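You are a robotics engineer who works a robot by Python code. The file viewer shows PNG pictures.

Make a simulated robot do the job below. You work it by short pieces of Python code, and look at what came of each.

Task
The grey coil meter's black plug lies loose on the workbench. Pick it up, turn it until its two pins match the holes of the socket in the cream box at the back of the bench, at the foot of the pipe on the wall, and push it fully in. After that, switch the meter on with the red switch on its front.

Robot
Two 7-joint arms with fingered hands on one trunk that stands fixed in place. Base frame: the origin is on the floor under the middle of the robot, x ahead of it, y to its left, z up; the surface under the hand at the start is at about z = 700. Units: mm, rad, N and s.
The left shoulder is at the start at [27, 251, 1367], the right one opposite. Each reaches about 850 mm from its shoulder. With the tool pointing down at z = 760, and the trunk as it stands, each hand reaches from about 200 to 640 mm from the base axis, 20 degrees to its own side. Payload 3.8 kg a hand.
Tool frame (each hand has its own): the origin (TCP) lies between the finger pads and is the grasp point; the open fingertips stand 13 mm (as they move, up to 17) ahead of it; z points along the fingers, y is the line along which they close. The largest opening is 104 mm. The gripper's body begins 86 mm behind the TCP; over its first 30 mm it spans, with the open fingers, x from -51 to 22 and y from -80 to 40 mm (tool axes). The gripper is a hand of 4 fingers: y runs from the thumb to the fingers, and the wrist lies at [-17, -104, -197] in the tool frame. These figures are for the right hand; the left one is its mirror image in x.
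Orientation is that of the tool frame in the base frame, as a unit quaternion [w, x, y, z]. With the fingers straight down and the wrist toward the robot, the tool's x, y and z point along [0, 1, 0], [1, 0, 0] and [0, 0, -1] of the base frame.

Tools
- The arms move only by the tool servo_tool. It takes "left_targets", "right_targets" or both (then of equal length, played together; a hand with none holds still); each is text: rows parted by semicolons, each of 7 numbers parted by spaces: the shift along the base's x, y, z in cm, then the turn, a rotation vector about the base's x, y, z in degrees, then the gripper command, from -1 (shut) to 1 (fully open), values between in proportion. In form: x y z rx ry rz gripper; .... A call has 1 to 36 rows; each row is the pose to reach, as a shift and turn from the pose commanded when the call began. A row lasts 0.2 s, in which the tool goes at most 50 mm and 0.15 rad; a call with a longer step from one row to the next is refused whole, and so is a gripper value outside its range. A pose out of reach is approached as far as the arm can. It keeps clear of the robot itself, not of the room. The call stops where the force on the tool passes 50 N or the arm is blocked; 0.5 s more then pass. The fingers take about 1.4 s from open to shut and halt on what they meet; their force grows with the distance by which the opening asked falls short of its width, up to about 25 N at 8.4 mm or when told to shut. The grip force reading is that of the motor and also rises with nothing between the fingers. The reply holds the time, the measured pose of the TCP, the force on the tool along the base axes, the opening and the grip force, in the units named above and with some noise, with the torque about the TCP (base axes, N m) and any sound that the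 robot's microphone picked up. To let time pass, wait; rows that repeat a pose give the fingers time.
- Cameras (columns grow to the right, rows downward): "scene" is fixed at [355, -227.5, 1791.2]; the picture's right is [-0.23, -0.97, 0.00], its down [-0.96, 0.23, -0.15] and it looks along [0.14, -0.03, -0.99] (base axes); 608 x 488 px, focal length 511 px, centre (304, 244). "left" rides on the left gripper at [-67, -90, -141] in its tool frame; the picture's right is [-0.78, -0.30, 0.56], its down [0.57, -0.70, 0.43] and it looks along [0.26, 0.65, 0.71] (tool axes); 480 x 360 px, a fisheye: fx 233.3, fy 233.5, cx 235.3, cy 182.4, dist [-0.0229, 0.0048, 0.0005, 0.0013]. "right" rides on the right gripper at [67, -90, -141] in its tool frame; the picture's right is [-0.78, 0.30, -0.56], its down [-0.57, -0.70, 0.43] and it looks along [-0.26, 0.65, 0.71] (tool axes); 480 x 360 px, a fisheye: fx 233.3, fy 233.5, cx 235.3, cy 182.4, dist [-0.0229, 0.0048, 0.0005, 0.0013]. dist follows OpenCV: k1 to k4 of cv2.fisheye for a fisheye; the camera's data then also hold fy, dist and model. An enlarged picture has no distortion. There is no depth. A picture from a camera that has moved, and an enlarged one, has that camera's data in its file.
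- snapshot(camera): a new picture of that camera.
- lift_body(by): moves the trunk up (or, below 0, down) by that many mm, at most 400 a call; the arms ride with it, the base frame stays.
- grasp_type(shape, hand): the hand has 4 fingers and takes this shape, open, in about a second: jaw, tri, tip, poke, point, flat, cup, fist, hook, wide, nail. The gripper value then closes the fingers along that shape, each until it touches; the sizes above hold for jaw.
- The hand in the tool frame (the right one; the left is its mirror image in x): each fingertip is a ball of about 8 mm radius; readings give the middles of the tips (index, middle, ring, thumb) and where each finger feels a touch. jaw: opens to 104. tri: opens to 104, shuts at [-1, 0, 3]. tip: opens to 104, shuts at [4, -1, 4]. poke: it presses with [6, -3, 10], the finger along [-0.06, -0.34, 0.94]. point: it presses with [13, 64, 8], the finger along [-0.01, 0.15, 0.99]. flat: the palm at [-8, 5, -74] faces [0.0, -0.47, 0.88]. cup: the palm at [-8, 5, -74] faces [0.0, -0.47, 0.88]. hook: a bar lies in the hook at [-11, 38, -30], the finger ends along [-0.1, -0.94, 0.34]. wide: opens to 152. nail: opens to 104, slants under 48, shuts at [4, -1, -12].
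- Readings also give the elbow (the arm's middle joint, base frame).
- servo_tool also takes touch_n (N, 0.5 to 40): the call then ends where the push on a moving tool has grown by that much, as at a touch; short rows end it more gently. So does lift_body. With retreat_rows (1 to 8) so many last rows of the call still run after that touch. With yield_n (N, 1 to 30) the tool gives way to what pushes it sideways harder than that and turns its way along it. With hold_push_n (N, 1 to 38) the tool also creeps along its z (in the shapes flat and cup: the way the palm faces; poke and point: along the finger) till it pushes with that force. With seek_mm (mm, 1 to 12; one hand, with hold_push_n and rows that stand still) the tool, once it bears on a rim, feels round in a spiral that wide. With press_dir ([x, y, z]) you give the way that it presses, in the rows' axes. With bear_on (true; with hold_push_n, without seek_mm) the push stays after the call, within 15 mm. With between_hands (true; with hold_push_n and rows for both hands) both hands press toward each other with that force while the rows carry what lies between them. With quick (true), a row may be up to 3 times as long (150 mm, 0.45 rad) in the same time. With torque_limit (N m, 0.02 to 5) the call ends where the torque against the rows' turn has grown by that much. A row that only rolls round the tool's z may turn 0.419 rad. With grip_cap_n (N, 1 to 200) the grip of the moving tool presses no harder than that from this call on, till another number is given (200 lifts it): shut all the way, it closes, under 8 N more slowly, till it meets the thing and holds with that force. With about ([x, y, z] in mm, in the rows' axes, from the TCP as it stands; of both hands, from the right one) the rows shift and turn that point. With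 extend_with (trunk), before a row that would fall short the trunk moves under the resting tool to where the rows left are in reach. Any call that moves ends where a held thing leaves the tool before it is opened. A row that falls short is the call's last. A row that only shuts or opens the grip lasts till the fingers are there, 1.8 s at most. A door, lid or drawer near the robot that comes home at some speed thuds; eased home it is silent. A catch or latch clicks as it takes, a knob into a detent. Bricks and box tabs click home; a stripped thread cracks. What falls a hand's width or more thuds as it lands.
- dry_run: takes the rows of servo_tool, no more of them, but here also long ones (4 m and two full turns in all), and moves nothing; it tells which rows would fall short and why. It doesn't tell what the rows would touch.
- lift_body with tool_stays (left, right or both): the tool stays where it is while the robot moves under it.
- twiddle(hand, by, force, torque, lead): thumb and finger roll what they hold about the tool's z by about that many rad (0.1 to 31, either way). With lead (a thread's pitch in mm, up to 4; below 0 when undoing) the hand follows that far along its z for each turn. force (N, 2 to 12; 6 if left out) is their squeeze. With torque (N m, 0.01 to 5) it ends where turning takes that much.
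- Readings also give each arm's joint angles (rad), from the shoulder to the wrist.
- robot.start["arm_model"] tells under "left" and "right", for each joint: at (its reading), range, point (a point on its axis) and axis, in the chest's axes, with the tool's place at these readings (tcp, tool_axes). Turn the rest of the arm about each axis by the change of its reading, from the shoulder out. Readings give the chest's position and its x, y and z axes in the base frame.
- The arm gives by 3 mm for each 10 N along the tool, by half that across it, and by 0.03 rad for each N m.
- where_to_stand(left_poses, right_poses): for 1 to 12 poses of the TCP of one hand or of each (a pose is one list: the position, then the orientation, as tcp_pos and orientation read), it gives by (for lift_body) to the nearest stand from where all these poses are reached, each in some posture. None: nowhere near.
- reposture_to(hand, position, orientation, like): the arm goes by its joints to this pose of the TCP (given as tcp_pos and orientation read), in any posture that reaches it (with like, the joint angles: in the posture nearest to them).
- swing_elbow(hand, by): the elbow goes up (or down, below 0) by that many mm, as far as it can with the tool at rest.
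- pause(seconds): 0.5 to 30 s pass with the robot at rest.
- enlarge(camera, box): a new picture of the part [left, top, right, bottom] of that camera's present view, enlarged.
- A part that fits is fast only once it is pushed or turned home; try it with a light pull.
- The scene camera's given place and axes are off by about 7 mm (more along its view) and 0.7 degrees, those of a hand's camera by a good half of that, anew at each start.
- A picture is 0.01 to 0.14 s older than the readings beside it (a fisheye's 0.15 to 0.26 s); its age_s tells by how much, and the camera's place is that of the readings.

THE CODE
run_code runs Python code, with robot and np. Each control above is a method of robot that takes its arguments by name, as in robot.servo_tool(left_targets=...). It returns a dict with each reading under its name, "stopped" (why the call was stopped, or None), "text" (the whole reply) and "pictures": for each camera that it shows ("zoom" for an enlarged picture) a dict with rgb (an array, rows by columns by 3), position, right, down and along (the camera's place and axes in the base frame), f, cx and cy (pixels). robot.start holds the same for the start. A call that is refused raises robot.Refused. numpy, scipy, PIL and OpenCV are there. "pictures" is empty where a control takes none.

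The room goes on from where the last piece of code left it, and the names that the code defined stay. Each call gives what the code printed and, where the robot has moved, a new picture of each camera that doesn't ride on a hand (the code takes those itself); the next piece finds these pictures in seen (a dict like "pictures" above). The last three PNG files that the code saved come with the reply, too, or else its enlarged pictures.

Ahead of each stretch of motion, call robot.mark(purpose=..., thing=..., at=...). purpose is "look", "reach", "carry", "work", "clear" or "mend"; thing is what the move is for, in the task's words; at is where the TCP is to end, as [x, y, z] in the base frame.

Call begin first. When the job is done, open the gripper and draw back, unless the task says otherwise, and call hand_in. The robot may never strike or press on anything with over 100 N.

Request:
begin()

```text
The code runs in /workdir/runs/start0.
t: 0.0
left_tcp_pos: [430.4, -10.7, 1111.7]
left_orientation: [-0.002, 0.707, 0.707, 0.0]
left_wrist_force: [-0.2, 0.3, 0.0]
left_torque: [0.01, 0.02, 0.0]
left_opening: 103.7
left_gripper_force: 0.0
left_shape: jaw
left_fingertips: [[-12.9, 58.5, 2.3], [11.0, 60.4, 4.3], [35.3, 60.2, 0.2], [-0.1, -60.7, 1.1]]
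left_joint angles: [0.651, -0.023, -0.862, 1.981, -0.028, -1.99, 0.85]
left_elbow: [236.3, 221.0, 1121.5]
right_tcp_pos: [389.2, -451.9, 1103.6]
right_orientation: [-0.001, 0.706, 0.708, -0.001]
right_wrist_force: [-0.1, 0.1, -0.1]
right_torque: [-0.01, 0.01, 0.02]
right_opening: 103.4
right_gripper_force: 0.0
right_shape: jaw
right_fingertips: [[11.6, 59.0, 3.7], [-11.0, 60.1, 3.7], [-34.8, 58.7, 0.5], [0.6, -59.9, 1.3]]
right_joint angles: [-0.482, 1.199, 0.497, 2.168, 1.023, -1.129, 0.433]
right_elbow: [-0.8, -557.9, 1261.0]
trunk travel left (down, up): [-517.0, 239.0]
chest position: [9.8, -2.2, 1370.0]
chest axes: [[0.9998, 0.0002, -0.0203], [-0.0002, 1.0, 0.0011], [0.0203, -0.0011, 0.9998]]
at 0 s; pictures: scene
```

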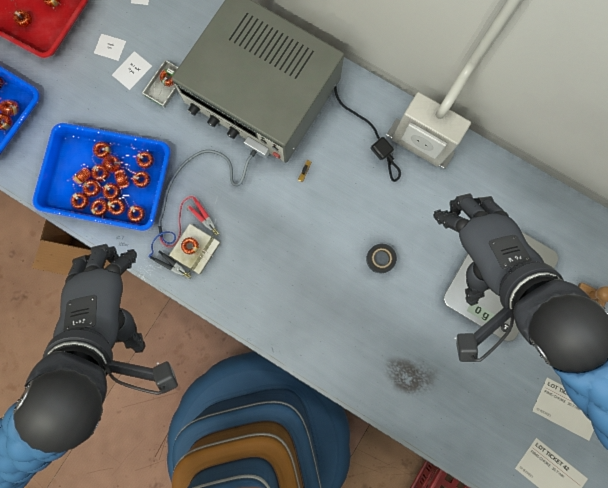

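```python
from PIL import Image
import json
print(robot.start.keys())
p=robot.start['pictures']['scene']
print({k:v for k,v in p.items() if k!='rgb'})
print(robot.start['arm_model'])
def save(pic,name,scale=1):
    im=Image.fromarray(pic['rgb'])
    if scale!=1: im=im.resize((int(im.width*scale),int(im.height*scale)),Image.LANCZOS)
    im.save(name)
r=robot.enlarge(camera='scene',box=[330,80,480,200]); z1=r['pictures']['zoom']; save(z1,'z1.png')
print({k:v for k,v in z1.items() if k!='rgb'}, z1['rgb'].shape)
r=robot.enlarge(camera='scene',box=[350,120,420,190]); z2=r['pictures']['zoom']; save(z2,'z2.png')
r=robot.enlarge(camera='scene',box=[160,60,320,190]); z3=r['pictures']['zoom']; save(z3,'z3.png')
```

```text
dict_keys(['stopped', 'text', 't', 'left_tcp_pos', 'left_orientation', 'left_wrist_force', 'left_torque', 'left_opening', 'left_gripper_force', 'left_shape', 'left_fingertips', 'left_joint angles', 'left_elbow', 'right_tcp_pos', 'right_orientation', 'right_wrist_force', 'right_torque', 'right_opening', 'right_gripper_force', 'right_shape', 'right_fingertips', 'right_joint angles', 'right_elbow', 'trunk travel left (down, up)', 'chest position', 'chest axes', 'pictures', 'arm_model'])
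{'position': array([ 355. , -227.5, 1791.2]), 'right': array([-0.2314, -0.9729,  0.    ]), 'down': array([-0.9625,  0.2289, -0.1455]), 'along': array([ 0.1416, -0.0337, -0.9894]), 'f': 511.0, 'cx': 304.0, 'cy': 244.0, 'age_s': 0.131}
{'left': {'at': [0.65153, -0.02199, -0.86132, 1.98147, -0.02723, -1.9895, 0.85067], 'range': [[-1.15192, 2.96706], [-0.40143, 2.56563], [-2.56563, 2.56563], [0.03491, 2.51327], [-2.86234, 2.86234], [-2.00713, 2.00713], [-3.00197, 3.00197]], 'point': [[18.0, 183.1, -2.5], [18.0, 252.1, -2.6], [76.8, 249.9, -79.4], [228.9, 222.4, -246.4], [272.5, 147.5, -197.2], [317.6, 8.6, -57.0], [351.6, 8.6, -100.2]], 'axis': [[0.0, -1.0, 0.0011], [0.7943, 0.0006, 0.6075], [-0.6074, 0.0228, 0.7941], [-0.6113, -0.6517, -0.4489], [-0.2226, 0.686, -0.6928], [-0.5905, -0.6603, -0.4641], [-0.6182, 0.0005, 0.786]], 'slides': [False, False, False, False, False, False, False], 'tcp': [426.1, -8.3, -251.3], 'tool_axes': [[-0.0005, 1.0, -0.001], [0.9998, 0.0005, 0.0207], [0.0207, -0.001, -0.9998]]}, 'right': {'at': [-0.48171, 1.19817, 0.49672, 2.16805, 1.02224, -1.12923, 0.43249], 'range': [[-1.15192, 2.96706], [-0.40143, 2.56563], [-2.56563, 2.56563], [0.03491, 2.51327], [-2.86234, 2.86234], [-2.00713, 2.00713], [-3.00197, 3.00197]], 'point': [[18.0, -180.1, -2.1], [18.0, -249.2, -2.0], [1.8, -339.3, -33.1], [-7.1, -554.7, -106.1], [91.7, -544.1, -98.0], [275.7, -467.1, -63.4], [309.7, -467.1, -106.6]], 'axis': [[0.0, -1.0, 0.0011], [-0.8868, 0.0005, 0.4621], [-0.1682, -0.9317, -0.3218], [-0.0443, -0.319, 0.9467], [0.9089, 0.3805, 0.1707], [0.3308, -0.907, 0.2606], [0.6181, -0.0004, -0.7861]], 'slides': [False, False, False, False, False, False, False], 'tcp': [384.1, -450.5, -257.8], 'tool_axes': [[-0.0014, 1.0, -0.0016], [0.9998, 0.0014, 0.0206], [0.0206, -0.0016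, -0.9998]]}}
{'position': array([ 355. , -227.5, 1791.2]), 'right': array([-0.2314, -0.9729,  0.    ]), 'down': array([-0.9625,  0.2289, -0.1455]), 'along': array([ 0.1416, -0.0337, -0.9894]), 'f': 2071.3, 'cx': -105.4, 'cy': 665.5, 'age_s': 0.131} (488, 608, 3)
at 0 s; pictures: z1.png, z2.png, z3.png
```

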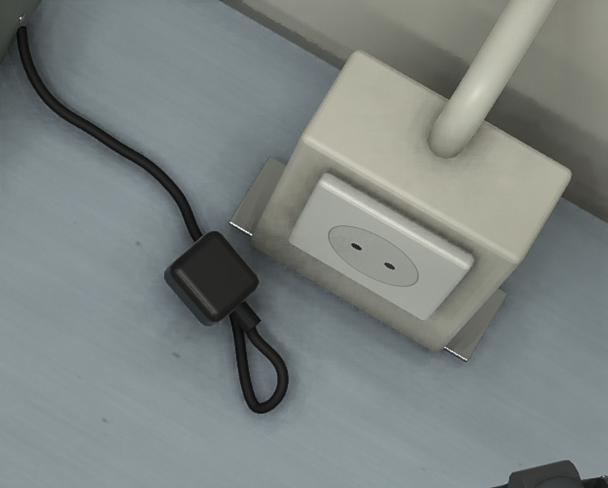

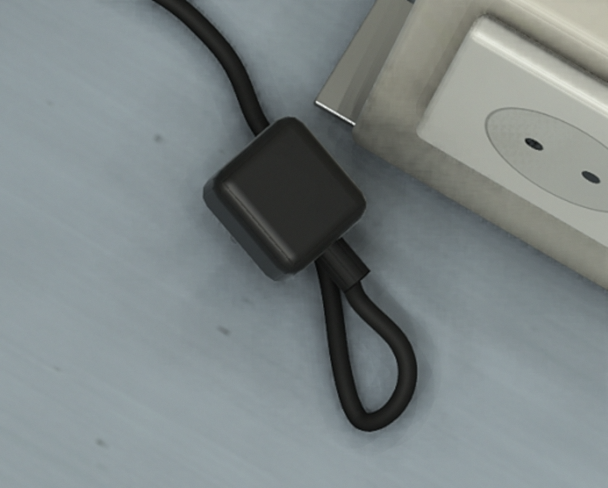

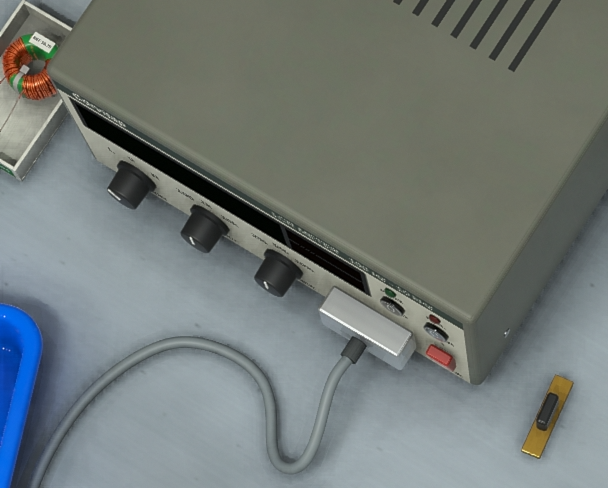

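```python
r=robot.snapshot(camera='right'); pr0=r['pictures']['right']; save(pr0,'r0.png',2)
print({k:v for k,v in pr0.items() if k!='rgb'})
r=robot.snapshot(camera='left'); pl0=r['pictures']['left']; save(pl0,'l0.png',2)
print({k:v for k,v in pl0.items() if k!='rgb'})
r=robot.snapshot(camera='scene'); ps0=r['pictures']['scene']; save(ps0,'s0.png',2)
```

```text
{'position': array([ 300.2, -385.9, 1246.3]), 'right': array([ 0.2976, -0.7753,  0.557 ]), 'down': array([-0.7002, -0.5739, -0.4249]), 'along': array([ 0.6491, -0.2636, -0.7136]), 'f': 233.3, 'cx': 235.3, 'cy': 182.4, 'fy': 233.5, 'dist': array([-0.0229,  0.0048,  0.0005,  0.0013]), 'model': 'fisheye', 'age_s': 0.203}
{'position': array([ 342. ,  -77.6, 1252.6]), 'right': array([-0.2968, -0.7748, -0.5583]), 'down': array([-0.7033,  0.5728, -0.421 ]), 'along': array([ 0.6459,  0.2677, -0.715 ]), 'f': 233.3, 'cx': 235.3, 'cy': 182.4, 'fy': 233.5, 'dist': array([-0.0229,  0.0048,  0.0005,  0.0013]), 'model': 'fisheye', 'age_s': 0.209}
at 0 s; pictures: r0.png, l0.png, s0.png
```

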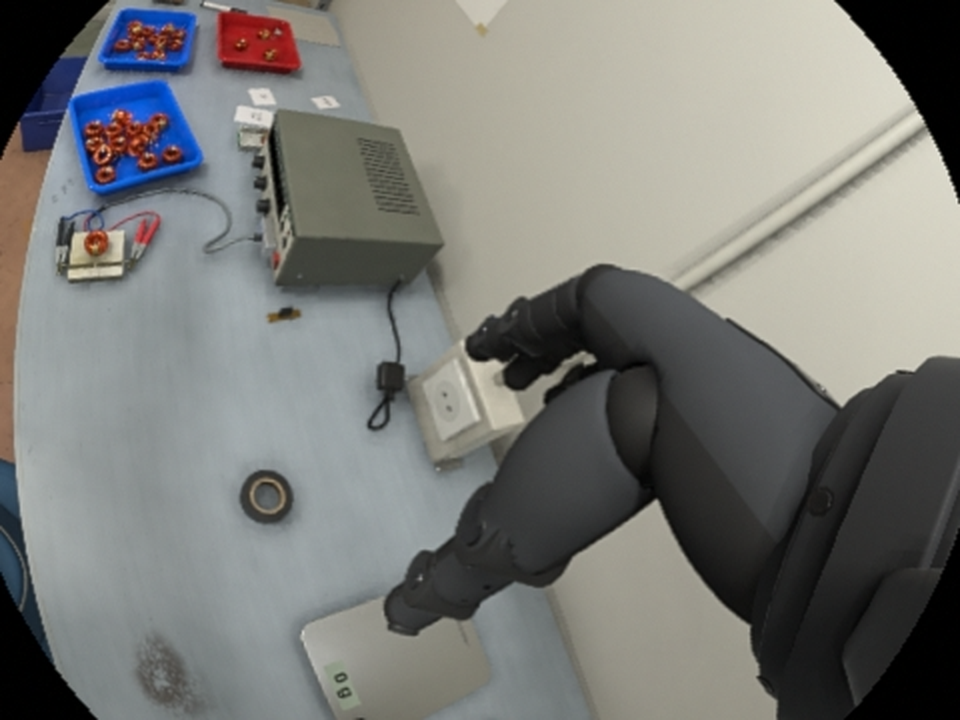

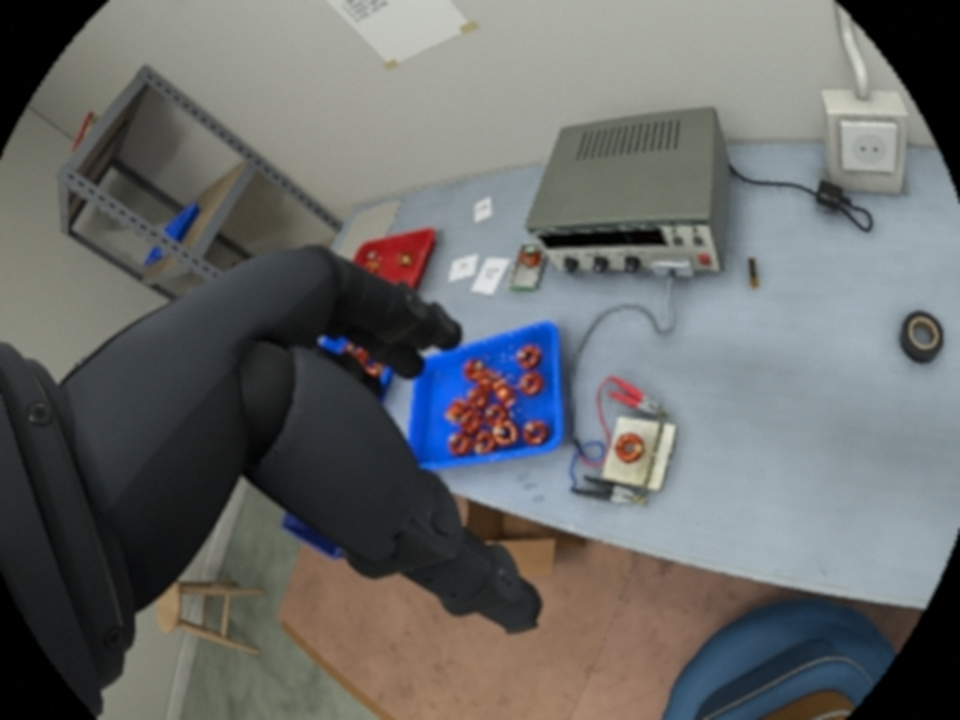

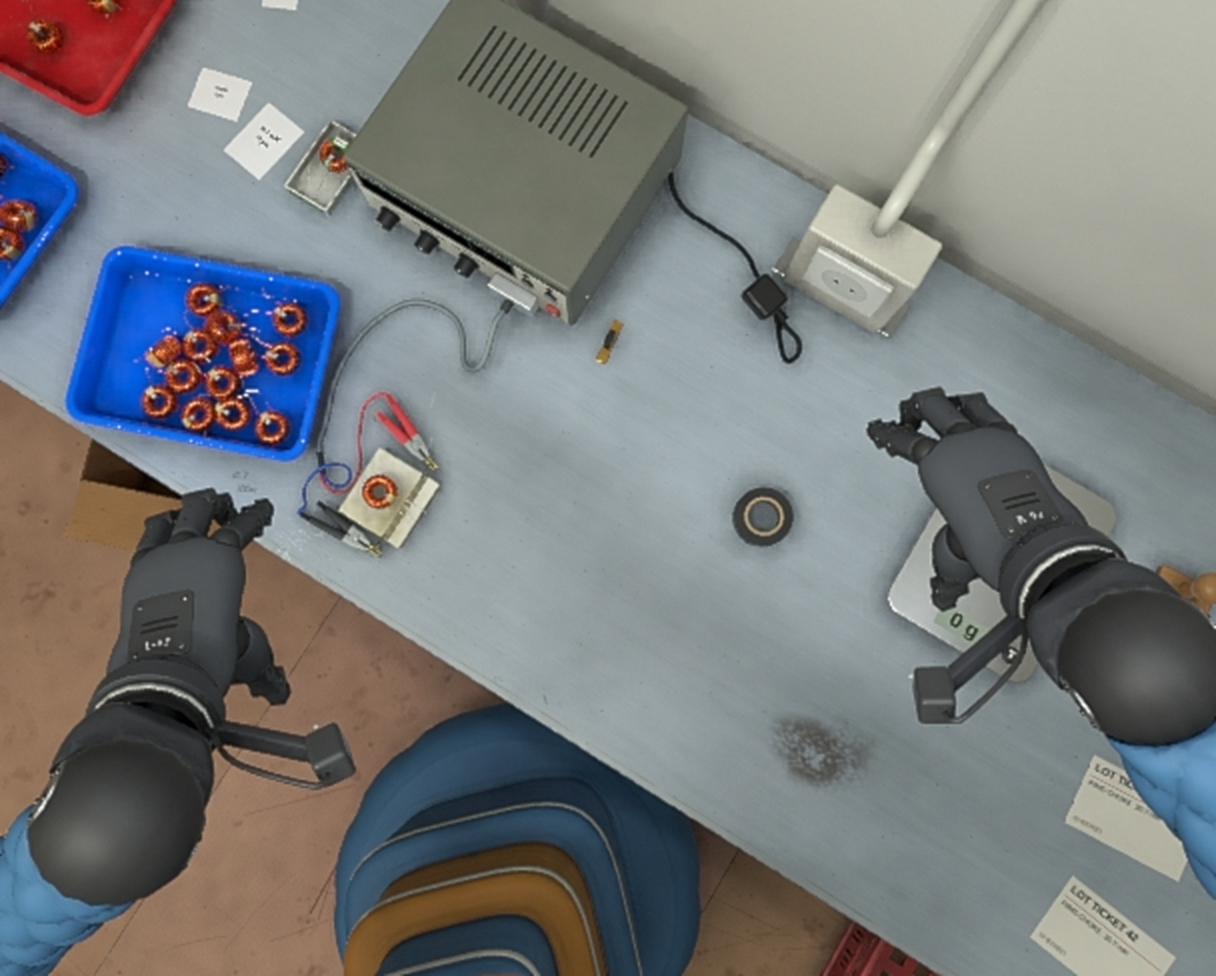

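```python
r=robot.enlarge(camera='right',box=[170,160,270,240]); zr=r['pictures']['zoom']; save(zr,'zr.png',2)
print({k:v for k,v in zr.items() if k!='rgb'})
r=robot.enlarge(camera='left',box=[385,35,470,125]); zl=r['pictures']['zoom']; save(zl,'zl.png',2)
print({k:v for k,v in zl.items() if k!='rgb'})
r=robot.enlarge(camera='right',box=[175,170,215,220]); zr2=r['pictures']['zoom']; save(zr2,'zr2.png',2)
print({k:v for k,v in zr2.items() if k!='rgb'})
```

```text
{'position': array([ 300.2, -385.9, 1246.3]), 'right': array([ 0.2976, -0.7753,  0.557 ]), 'down': array([-0.7002, -0.5739, -0.4249]), 'along': array([ 0.6491, -0.2636, -0.7136]), 'f': 1071.2, 'cx': 315.4, 'cy': 153.7, 'age_s': 0.203}
{'position': array([ 342. ,  -77.6, 1252.6]), 'right': array([-0.2968, -0.7748, -0.5583]), 'down': array([-0.7033,  0.5728, -0.421 ]), 'along': array([ 0.6459,  0.2677, -0.715 ]), 'f': 259.9, 'cx': -77.5, 'cy': 557.1, 'age_s': 0.209}
{'position': array([ 300.2, -385.9, 1246.3]), 'right': array([ 0.2976, -0.7753,  0.557 ]), 'down': array([-0.7002, -0.5739, -0.4249]), 'along': array([ 0.6491, -0.2636, -0.7136]), 'f': 1790.7, 'cx': 557.6, 'cy': 139.8, 'age_s': 0.203}
at 0 s; pictures: zr.png, zl.png, zr2.png
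```

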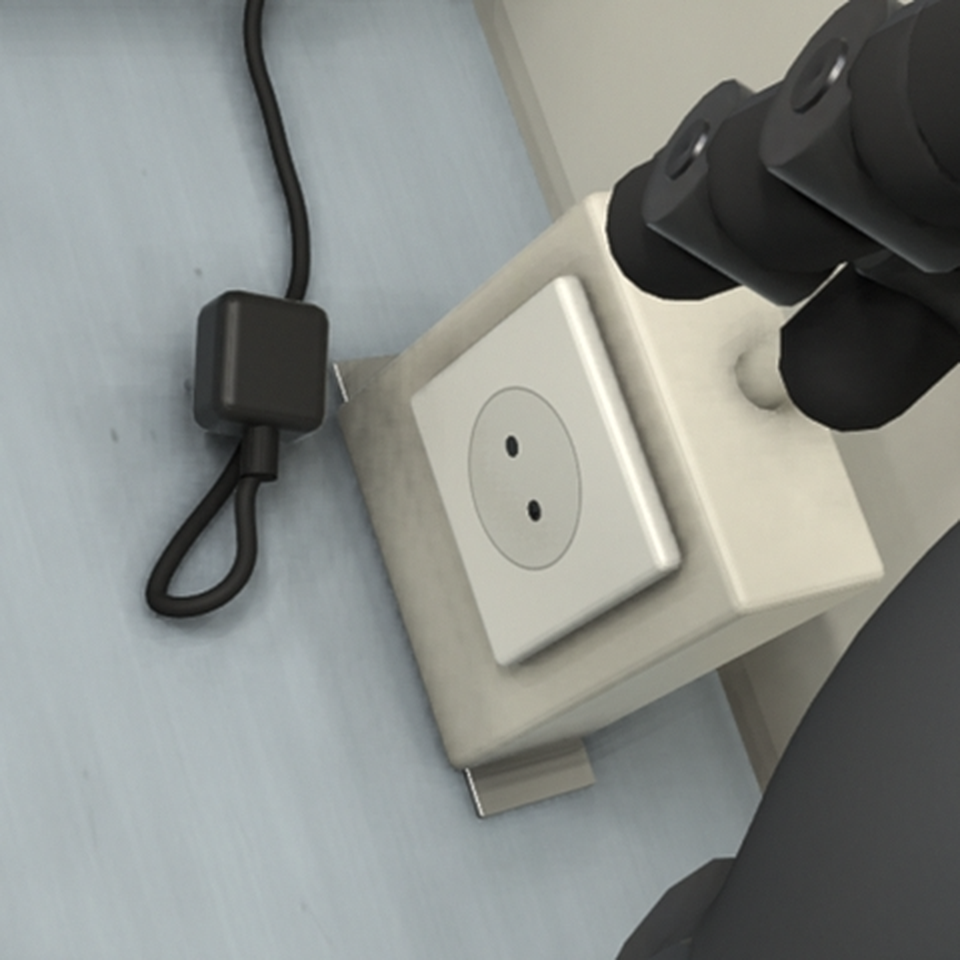

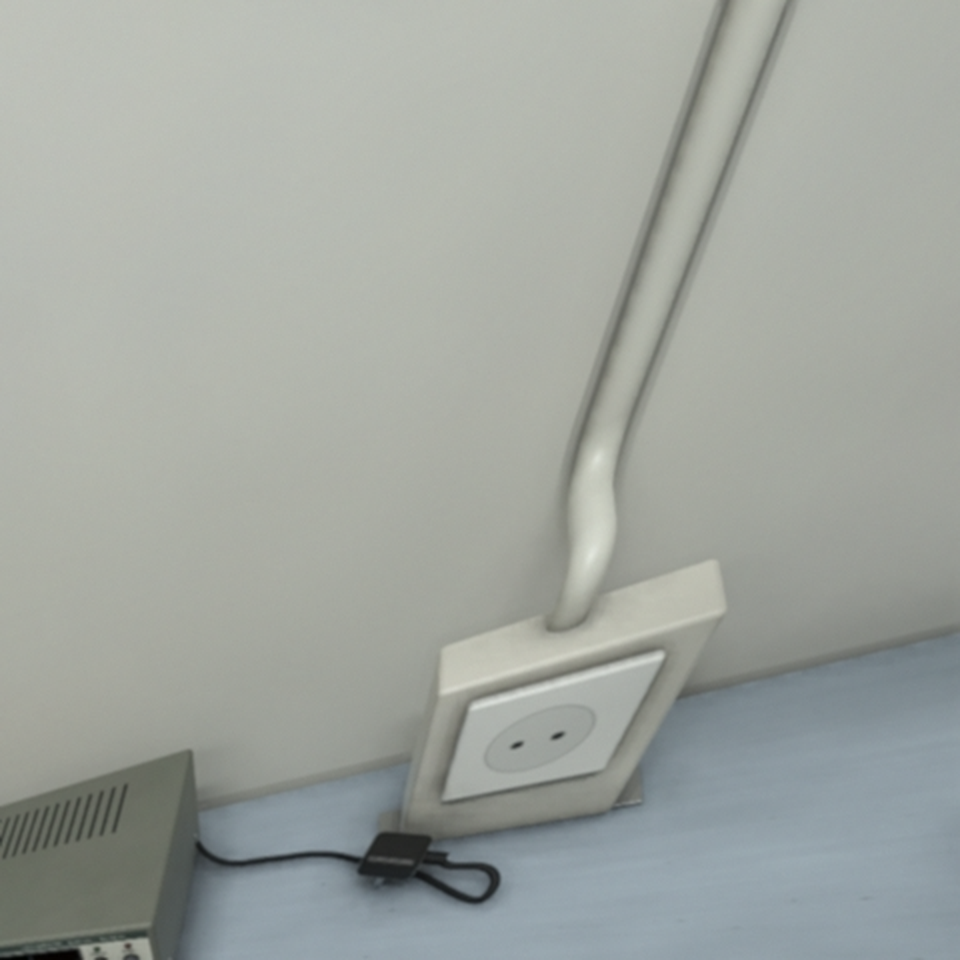

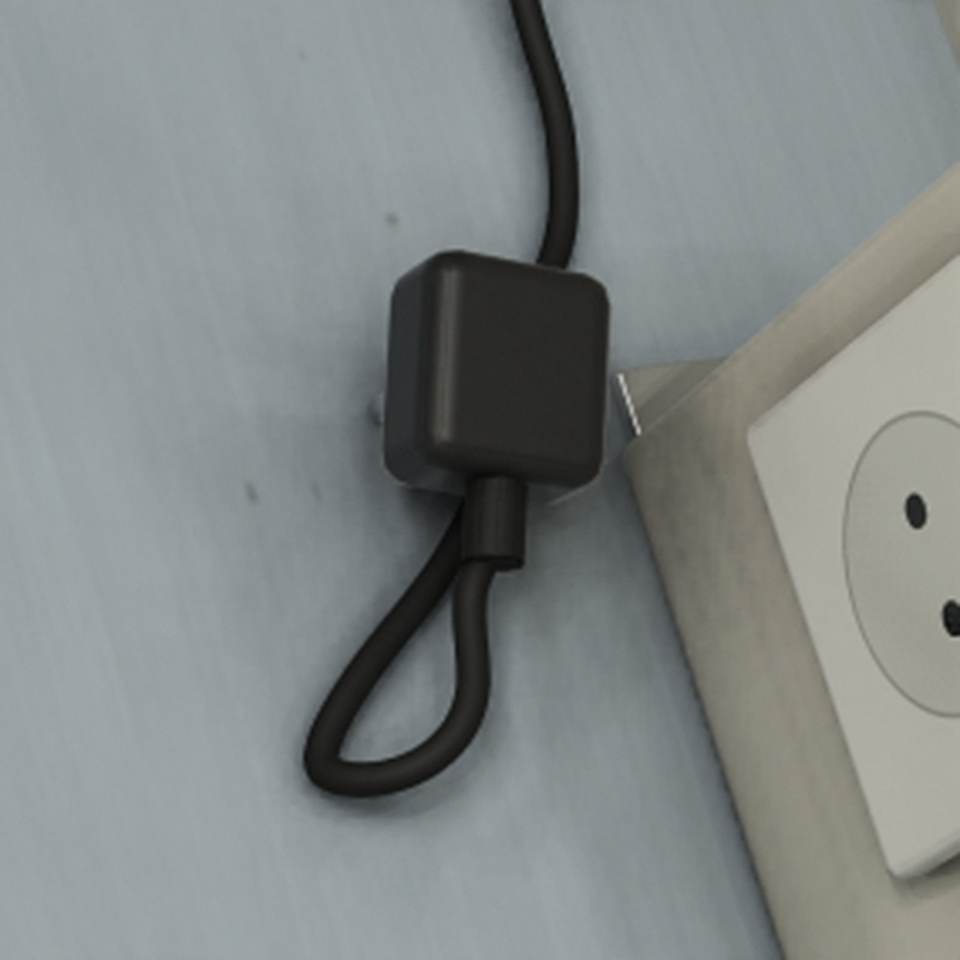

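```python
r=robot.enlarge(camera='left',box=[402,82,442,120]); zl2=r['pictures']['zoom']; save(zl2,'zl2.png',2)
print({k:v for k,v in zl2.items() if k!='rgb'})
r=robot.enlarge(camera='left',box=[406,88,424,108]); zl3=r['pictures']['zoom']; save(zl3,'zl3.png',2)
print({k:v for k,v in zl3.items() if k!='rgb'})
r=robot.enlarge(camera='left',box=[415,55,455,95]); zl4=r['pictures']['zoom']; save(zl4,'zl4.png',2)
print({k:v for k,v in zl4.items() if k!='rgb'})
```

```text
{'position': array([ 342. ,  -77.6, 1252.6]), 'right': array([-0.2968, -0.7748, -0.5583]), 'down': array([-0.7033,  0.5728, -0.421 ]), 'along': array([ 0.6459,  0.2677, -0.715 ]), 'f': 973.1, 'cx': -887.1, 'cy': 737.4, 'age_s': 0.209}
{'position': array([ 342. ,  -77.6, 1252.6]), 'right': array([-0.2968, -0.7748, -0.5583]), 'down': array([-0.7033,  0.5728, -0.421 ]), 'along': array([ 0.6459,  0.2677, -0.715 ]), 'f': 1790.7, 'cx': -1666.5, 'cy': 1137.2, 'age_s': 0.209}
{'position': array([ 342. ,  -77.6, 1252.6]), 'right': array([-0.2968, -0.7748, -0.5583]), 'down': array([-0.7033,  0.5728, -0.421 ]), 'along': array([ 0.6459,  0.2677, -0.715 ]), 'f': 718.4, 'cx': -763.6, 'cy': 785.5, 'age_s': 0.209}
at 0 s; pictures: zl2.png, zl3.png, zl4.png
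```

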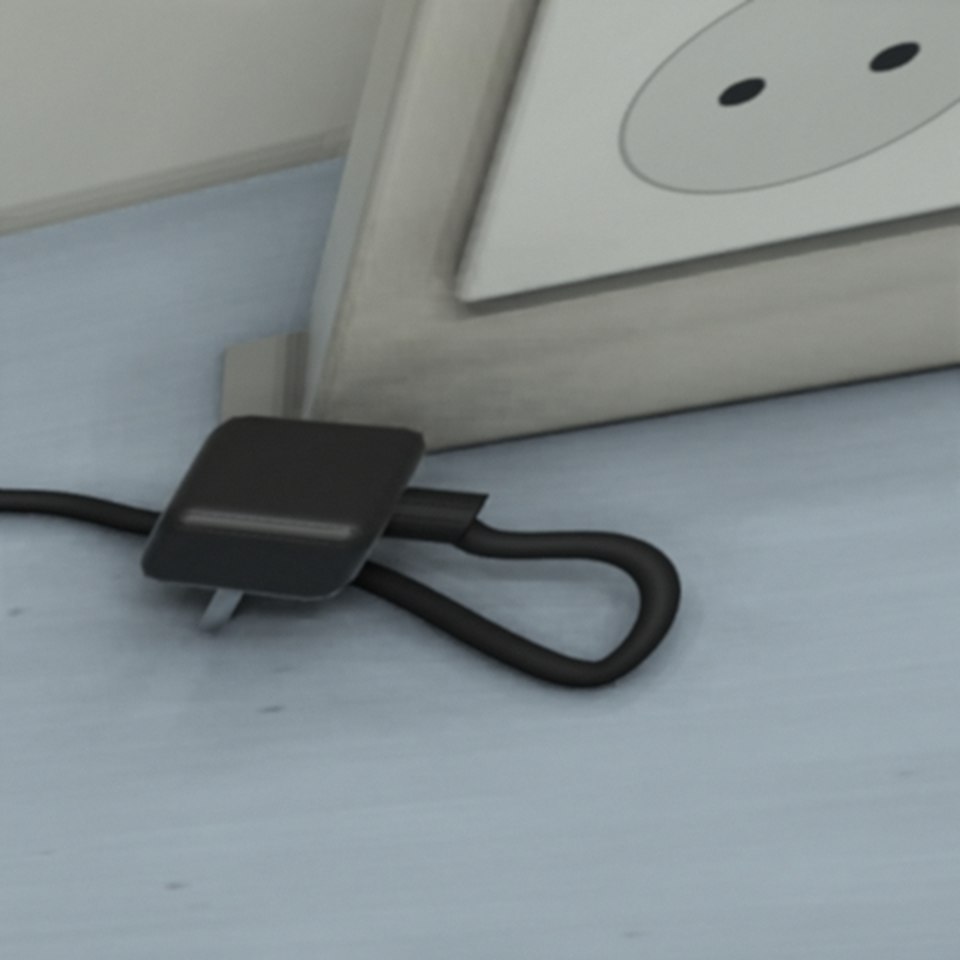

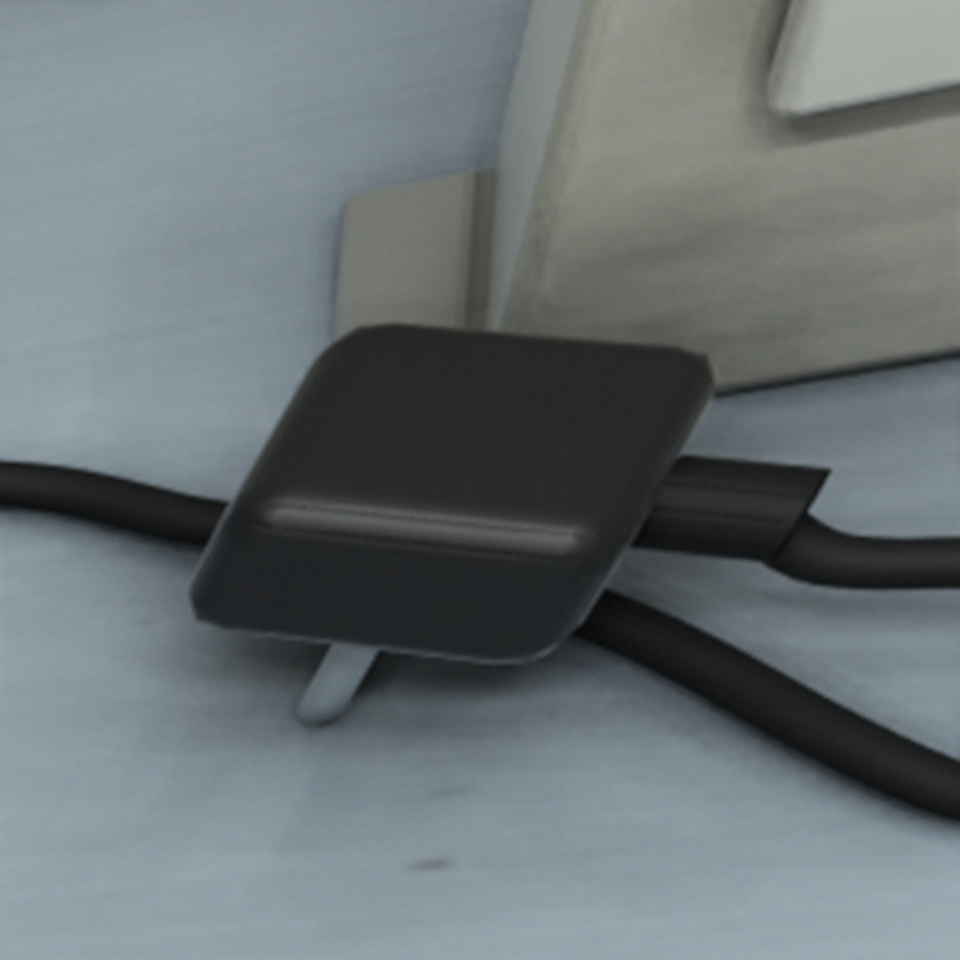

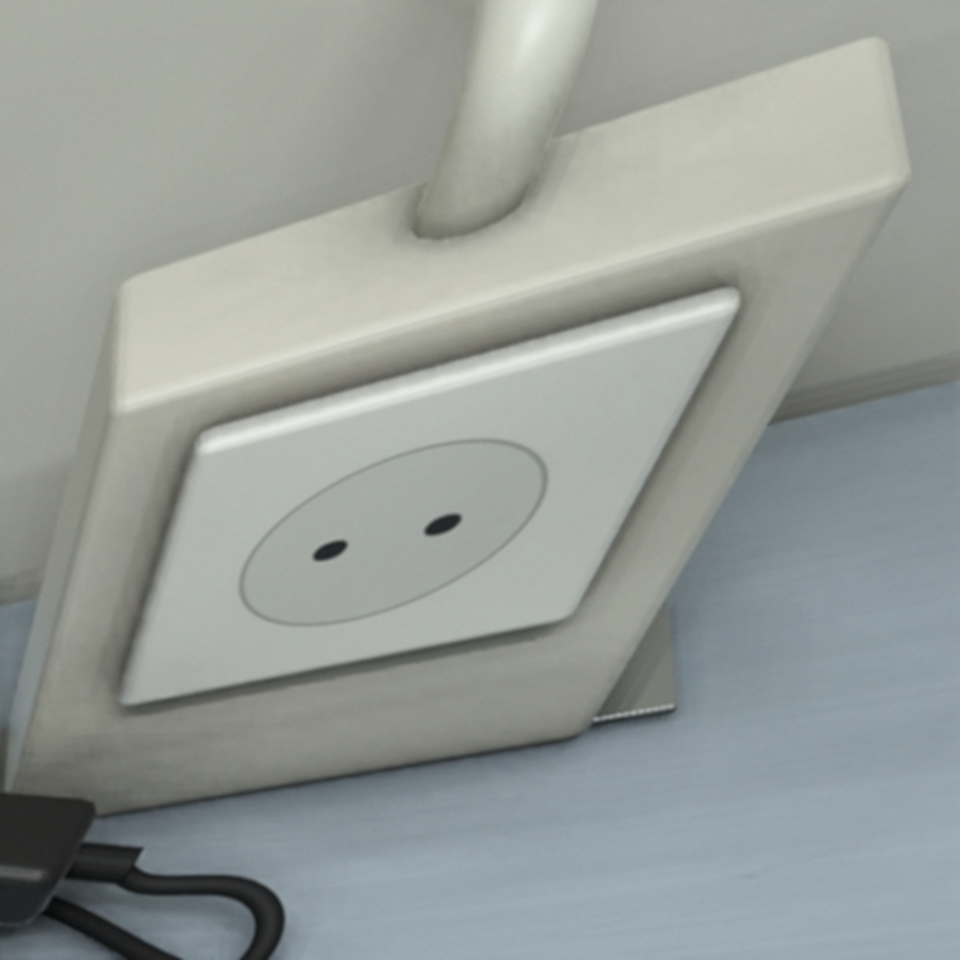

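```python
import cv2
from scipy.spatial.transform import Rotation as Rot
def ray(p,u,v,s=1):
    # u,v in displayed px at scale s
    u=(u+0.5)/s-0.5; v=(v+0.5)/s-0.5
    x=(u-p['cx'])/p['f']; y=(v-p['cy'])/p.get('fy',p['f'])
    if p.get('model')=='fisheye':
        K=np.array([[p['f'],0,p['cx']],[0,p['fy'],p['cy']],[0,0,1.]])
        x,y=cv2.fisheye.undistortPoints(np.array([[[u,v]]],float),K,np.array(p['dist'],float))[0,0]
    d=np.array(p['right'])*x+np.array(p['down'])*y+np.array(p['along'])
    return np.array(p['position'],float),d/np.linalg.norm(d)
def tri(*rays):
    A=np.zeros((3,3));b=np.zeros(3)
    for o,d in rays:
        M=np.eye(3)-np.outer(d,d);A+=M;b+=M@o
    X=np.linalg.solve(A,b)
    return X,[round(float(np.linalg.norm(np.cross(X-o,d))),1) for o,d in rays]
def onz(r,z):
    o,d=r;return o+d*(z-o[2])/d[2]
def proj(p,X,s=1):
    X=np.atleast_2d(X)-np.array(p['position'])
    c=np.stack([X@np.array(p['right']),X@np.array(p['down']),X@np.array(p['along'])],1)
    if p.get('model')=='fisheye':
        K=np.array([[p['f'],0,p['cx']],[0,p['fy'],p['cy']],[0,0,1.]])
        uv=cv2.fisheye.distortPoints((c[:,:2]/c[:,2:])[None],K,np.array(p['dist'],float))[0]
    else:
        uv=c[:,:2]/c[:,2:]*p['f']+[p['cx'],p['cy']]
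    return (uv+0.5)*s-0.5
np.set_printoptions(precision=2,suppress=True,linewidth=150)
pts={
'holeL':[(z1,356,246,1),(zr,512,446,2),(zl4,330,550,2)],
'holeR':[(z1,389.5,266,1),(zr,534.5,510.5,2),(zl4,443,524,2)],
'plateBL':[(z1,289,241,1),(zr,411,400,2),(zl4,122,706,2)],
'plateBR':[(z1,426,321,1),(zr,503,668,2),(zl4,570,620,2)],
'plateTL':[(z1,322,178,1),(zr,556,277,2),(zl4,197,450,2)],
'plateTR':[(z1,470,264,1),(zr,668,572,2),(zl4,738,305,2)],
'boxTL':[(z1,303,138,1),(zr,590,196,2),(zl4,118,410,2)],
'boxTR':[(z1,518,262,1),(zr,738,610,2),(zl4,905,180,2)],
'boxBR':[(z1,438,351,1),(zr,455,768,2),(zl4,582,735,2)],
'footR':[(z1,467,361,1),(zr,481,817,2),(zl4,676,708,2)],
'pin':[(zr2,377,415,2),(zl3,318,712,2)],
'sleeve end':[(z2,358,281,1),(zr2,494,562,2),(zl3,803,515,2)],
'plugtop':[(z2,293,190,1),(zr2,520,360,2),(zl3,490,425,2)],
}
P={}
for k,v in pts.items():
    X,e=tri(*[ray(*a) for a in v]);P[k]=X
    X2,e2=tri(*[ray(*a) for a in v[-2:]])
    print(k,X,e,'| hands only',X2,e2)
u=P['plateBR']-P['plateBL']+P['plateTR']-P['plateTL']; w=P['plateTL']-P['plateBL']+P['plateTR']-P['plateBR']
print(u/2,np.linalg.norm(u/2),w/2,np.linalg.norm(w/2))
n=np.cross(u,w);n/=np.linalg.norm(n);print(n,np.degrees(np.arctan2(n[1],n[0])),np.degrees(np.arcsin(n[2])))
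print(P['holeR']-P['holeL'],np.linalg.norm(P['holeR']-P['holeL']))
```

```text
holeL [ 650.22 -538.17  790.75] [2.3, 2.7, 2.0] | hands only [ 648.21 -537.94  792.24] [2.0, 2.0]
holeR [ 636.17 -551.54  791.22] [2.1, 2.7, 1.9] | hands only [ 634.37 -551.32  792.55] [2.0, 2.0]
plateBL [ 674.07 -517.57  748.54] [1.7, 2.2, 1.7] | hands only [ 672.73 -517.64  749.54] [1.7, 1.7]
plateBR [ 615.   -576.39  748.4 ] [2.5, 2.1, 1.4] | hands only [ 613.77 -576.9   748.98] [1.3, 1.3]
plateTL [ 675.57 -517.94  830.2 ] [1.8, 3.2, 2.2] | hands only [ 672.29 -516.33  832.88] [2.4, 2.4]
plateTR [ 616.3  -577.49  830.28] [3.1, 3.0, 2.2] | hands only [ 613.86 -577.14  831.92] [2.1, 2.1]
boxTL [ 692.99 -511.29  843.9 ] [2.0, 2.3, 1.9] | hands only [ 691.61 -511.56  844.68] [1.8, 1.8]
boxTR [ 608.17 -593.34  845.61] [2.2, 3.5, 2.4] | hands only [ 605.34 -591.64  848.01] [2.6, 2.6]
boxBR [ 609.84 -595.44  695.37] [2.7, 2.2, 1.6] | hands only [ 607.43 -594.62  697.67] [1.2, 1.2]
footR [ 600.49 -608.9   696.51] [2.6, 2.5, 1.6] | hands only [ 598.21 -608.09  698.68] [1.5, 1.5]
pin [ 669.5  -468.18  694.43] [2.1, 2.1] | hands only [ 669.5  -468.18  694.43] [2.1, 2.1]
sleeve end [ 640.52 -494.72  720.83] [1.9, 2.2, 1.5] | hands only [ 638.5  -494.33  722.73] [1.5, 1.5]
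plugtop [ 668.38 -478.84  736.36] [2.5, 2.6, 2.0] | hands only [ 664.91 -477.84  739.64] [1.6, 1.6]
[-59.17 -59.19  -0.03] 83.68885254802083 [ 1.39 -0.74 81.77] 81.78622070943165
[-0.71  0.71  0.02] 135.0092300737684 1.0564984320486763
[-14.05 -13.37   0.47] 19.394846708790375
at 0 s; pictures: none, as the robot has not moved
```

```python
r=robot.enlarge(camera='scene',box=[425,185,555,315]); zh=r['pictures']['zoom']; save(zh,'zh.png',2)
r=robot.enlarge(camera='right',box=[115,45,235,165]); zm=r['pictures']['zoom']; save(zm,'zm.png',2)
r=robot.enlarge(camera='left',box=[315,100,375,150]); zml=r['pictures']['zoom']; save(zml,'zml.png',2)
```

```text
at 0 s; pictures: zh.png, zm.png, zml.png
```

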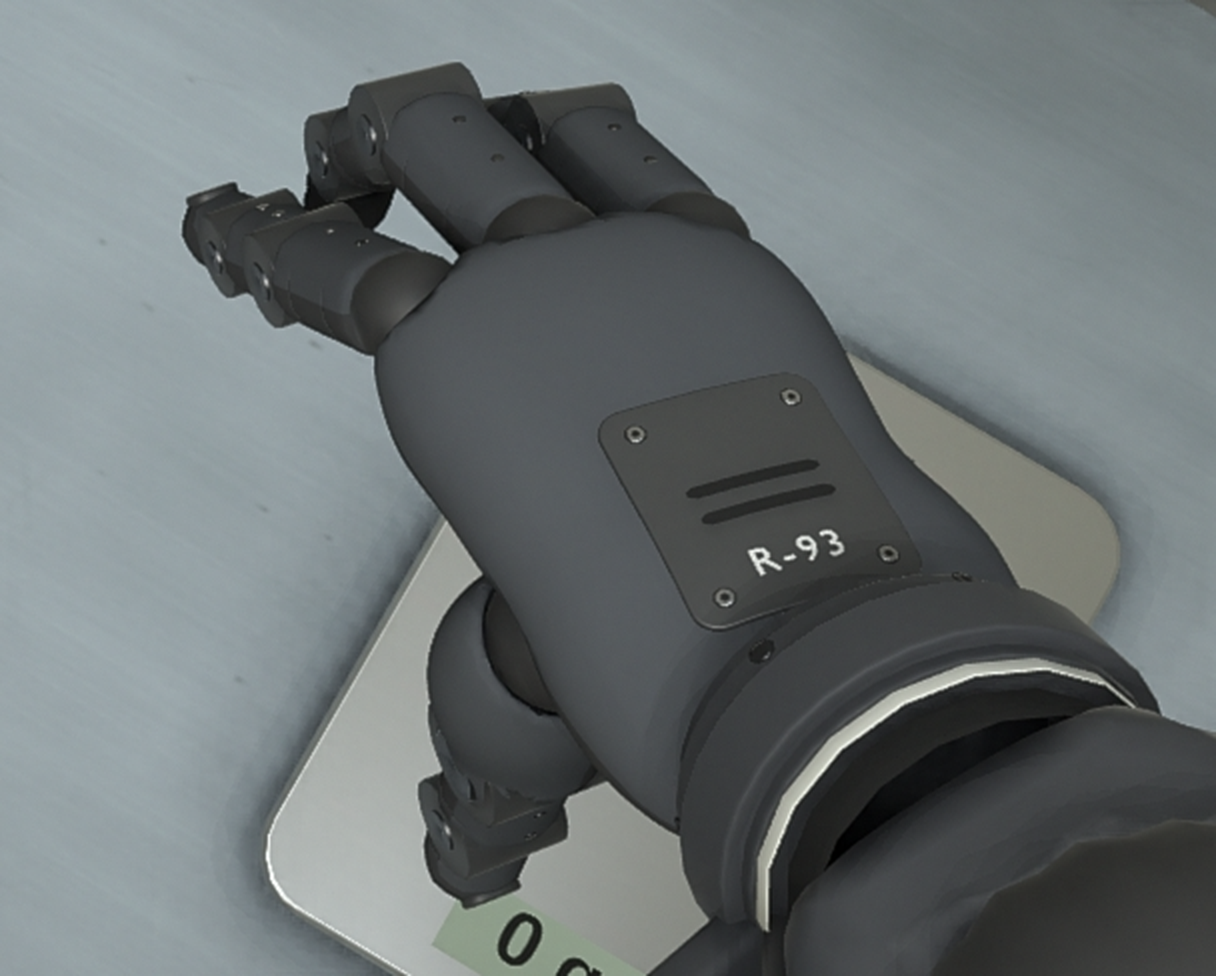

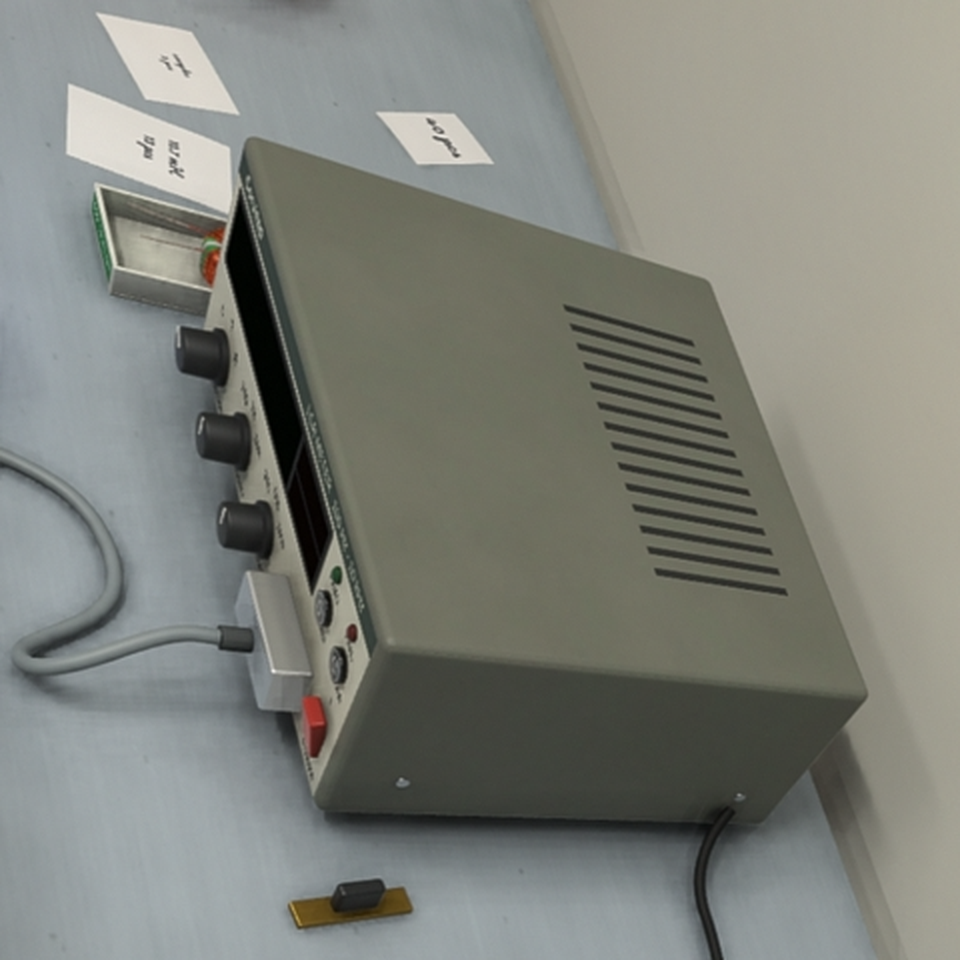

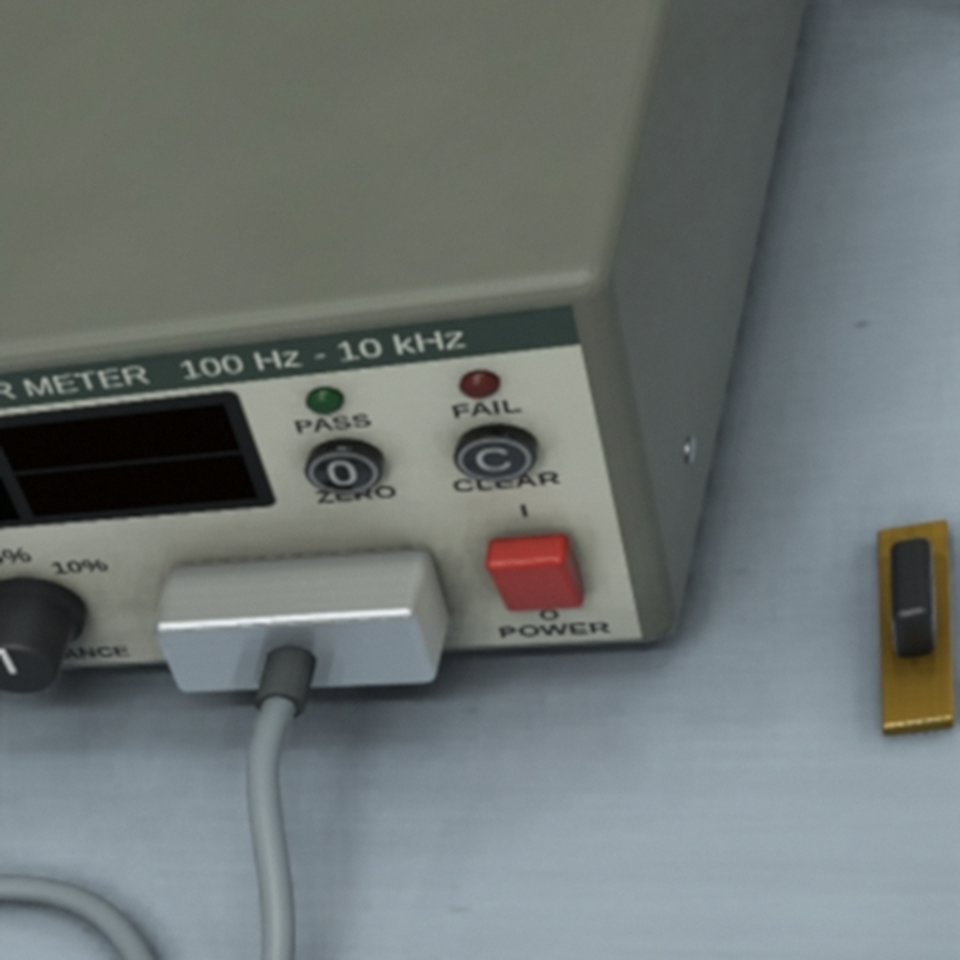

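```python
r=robot.enlarge(camera='scene',box=[240,120,300,170]); zs_sw=r['pictures']['zoom']; save(zs_sw,'a.png',1.5)
r=robot.enlarge(camera='right',box=[122,105,162,148]); zr_sw=r['pictures']['zoom']; save(zr_sw,'b.png',2)
r=robot.enlarge(camera='scene',box=[40,235,180,400]); zhl=r['pictures']['zoom']; save(zhl,'c.png',2)
print(zs_sw['rgb'].shape,zh['rgb'].shape,zhl['rgb'].shape)
```

```text
(488, 608, 3) (488, 608, 3) (488, 608, 3)
at 0 s; pictures: a.png, b.png, c.png
```

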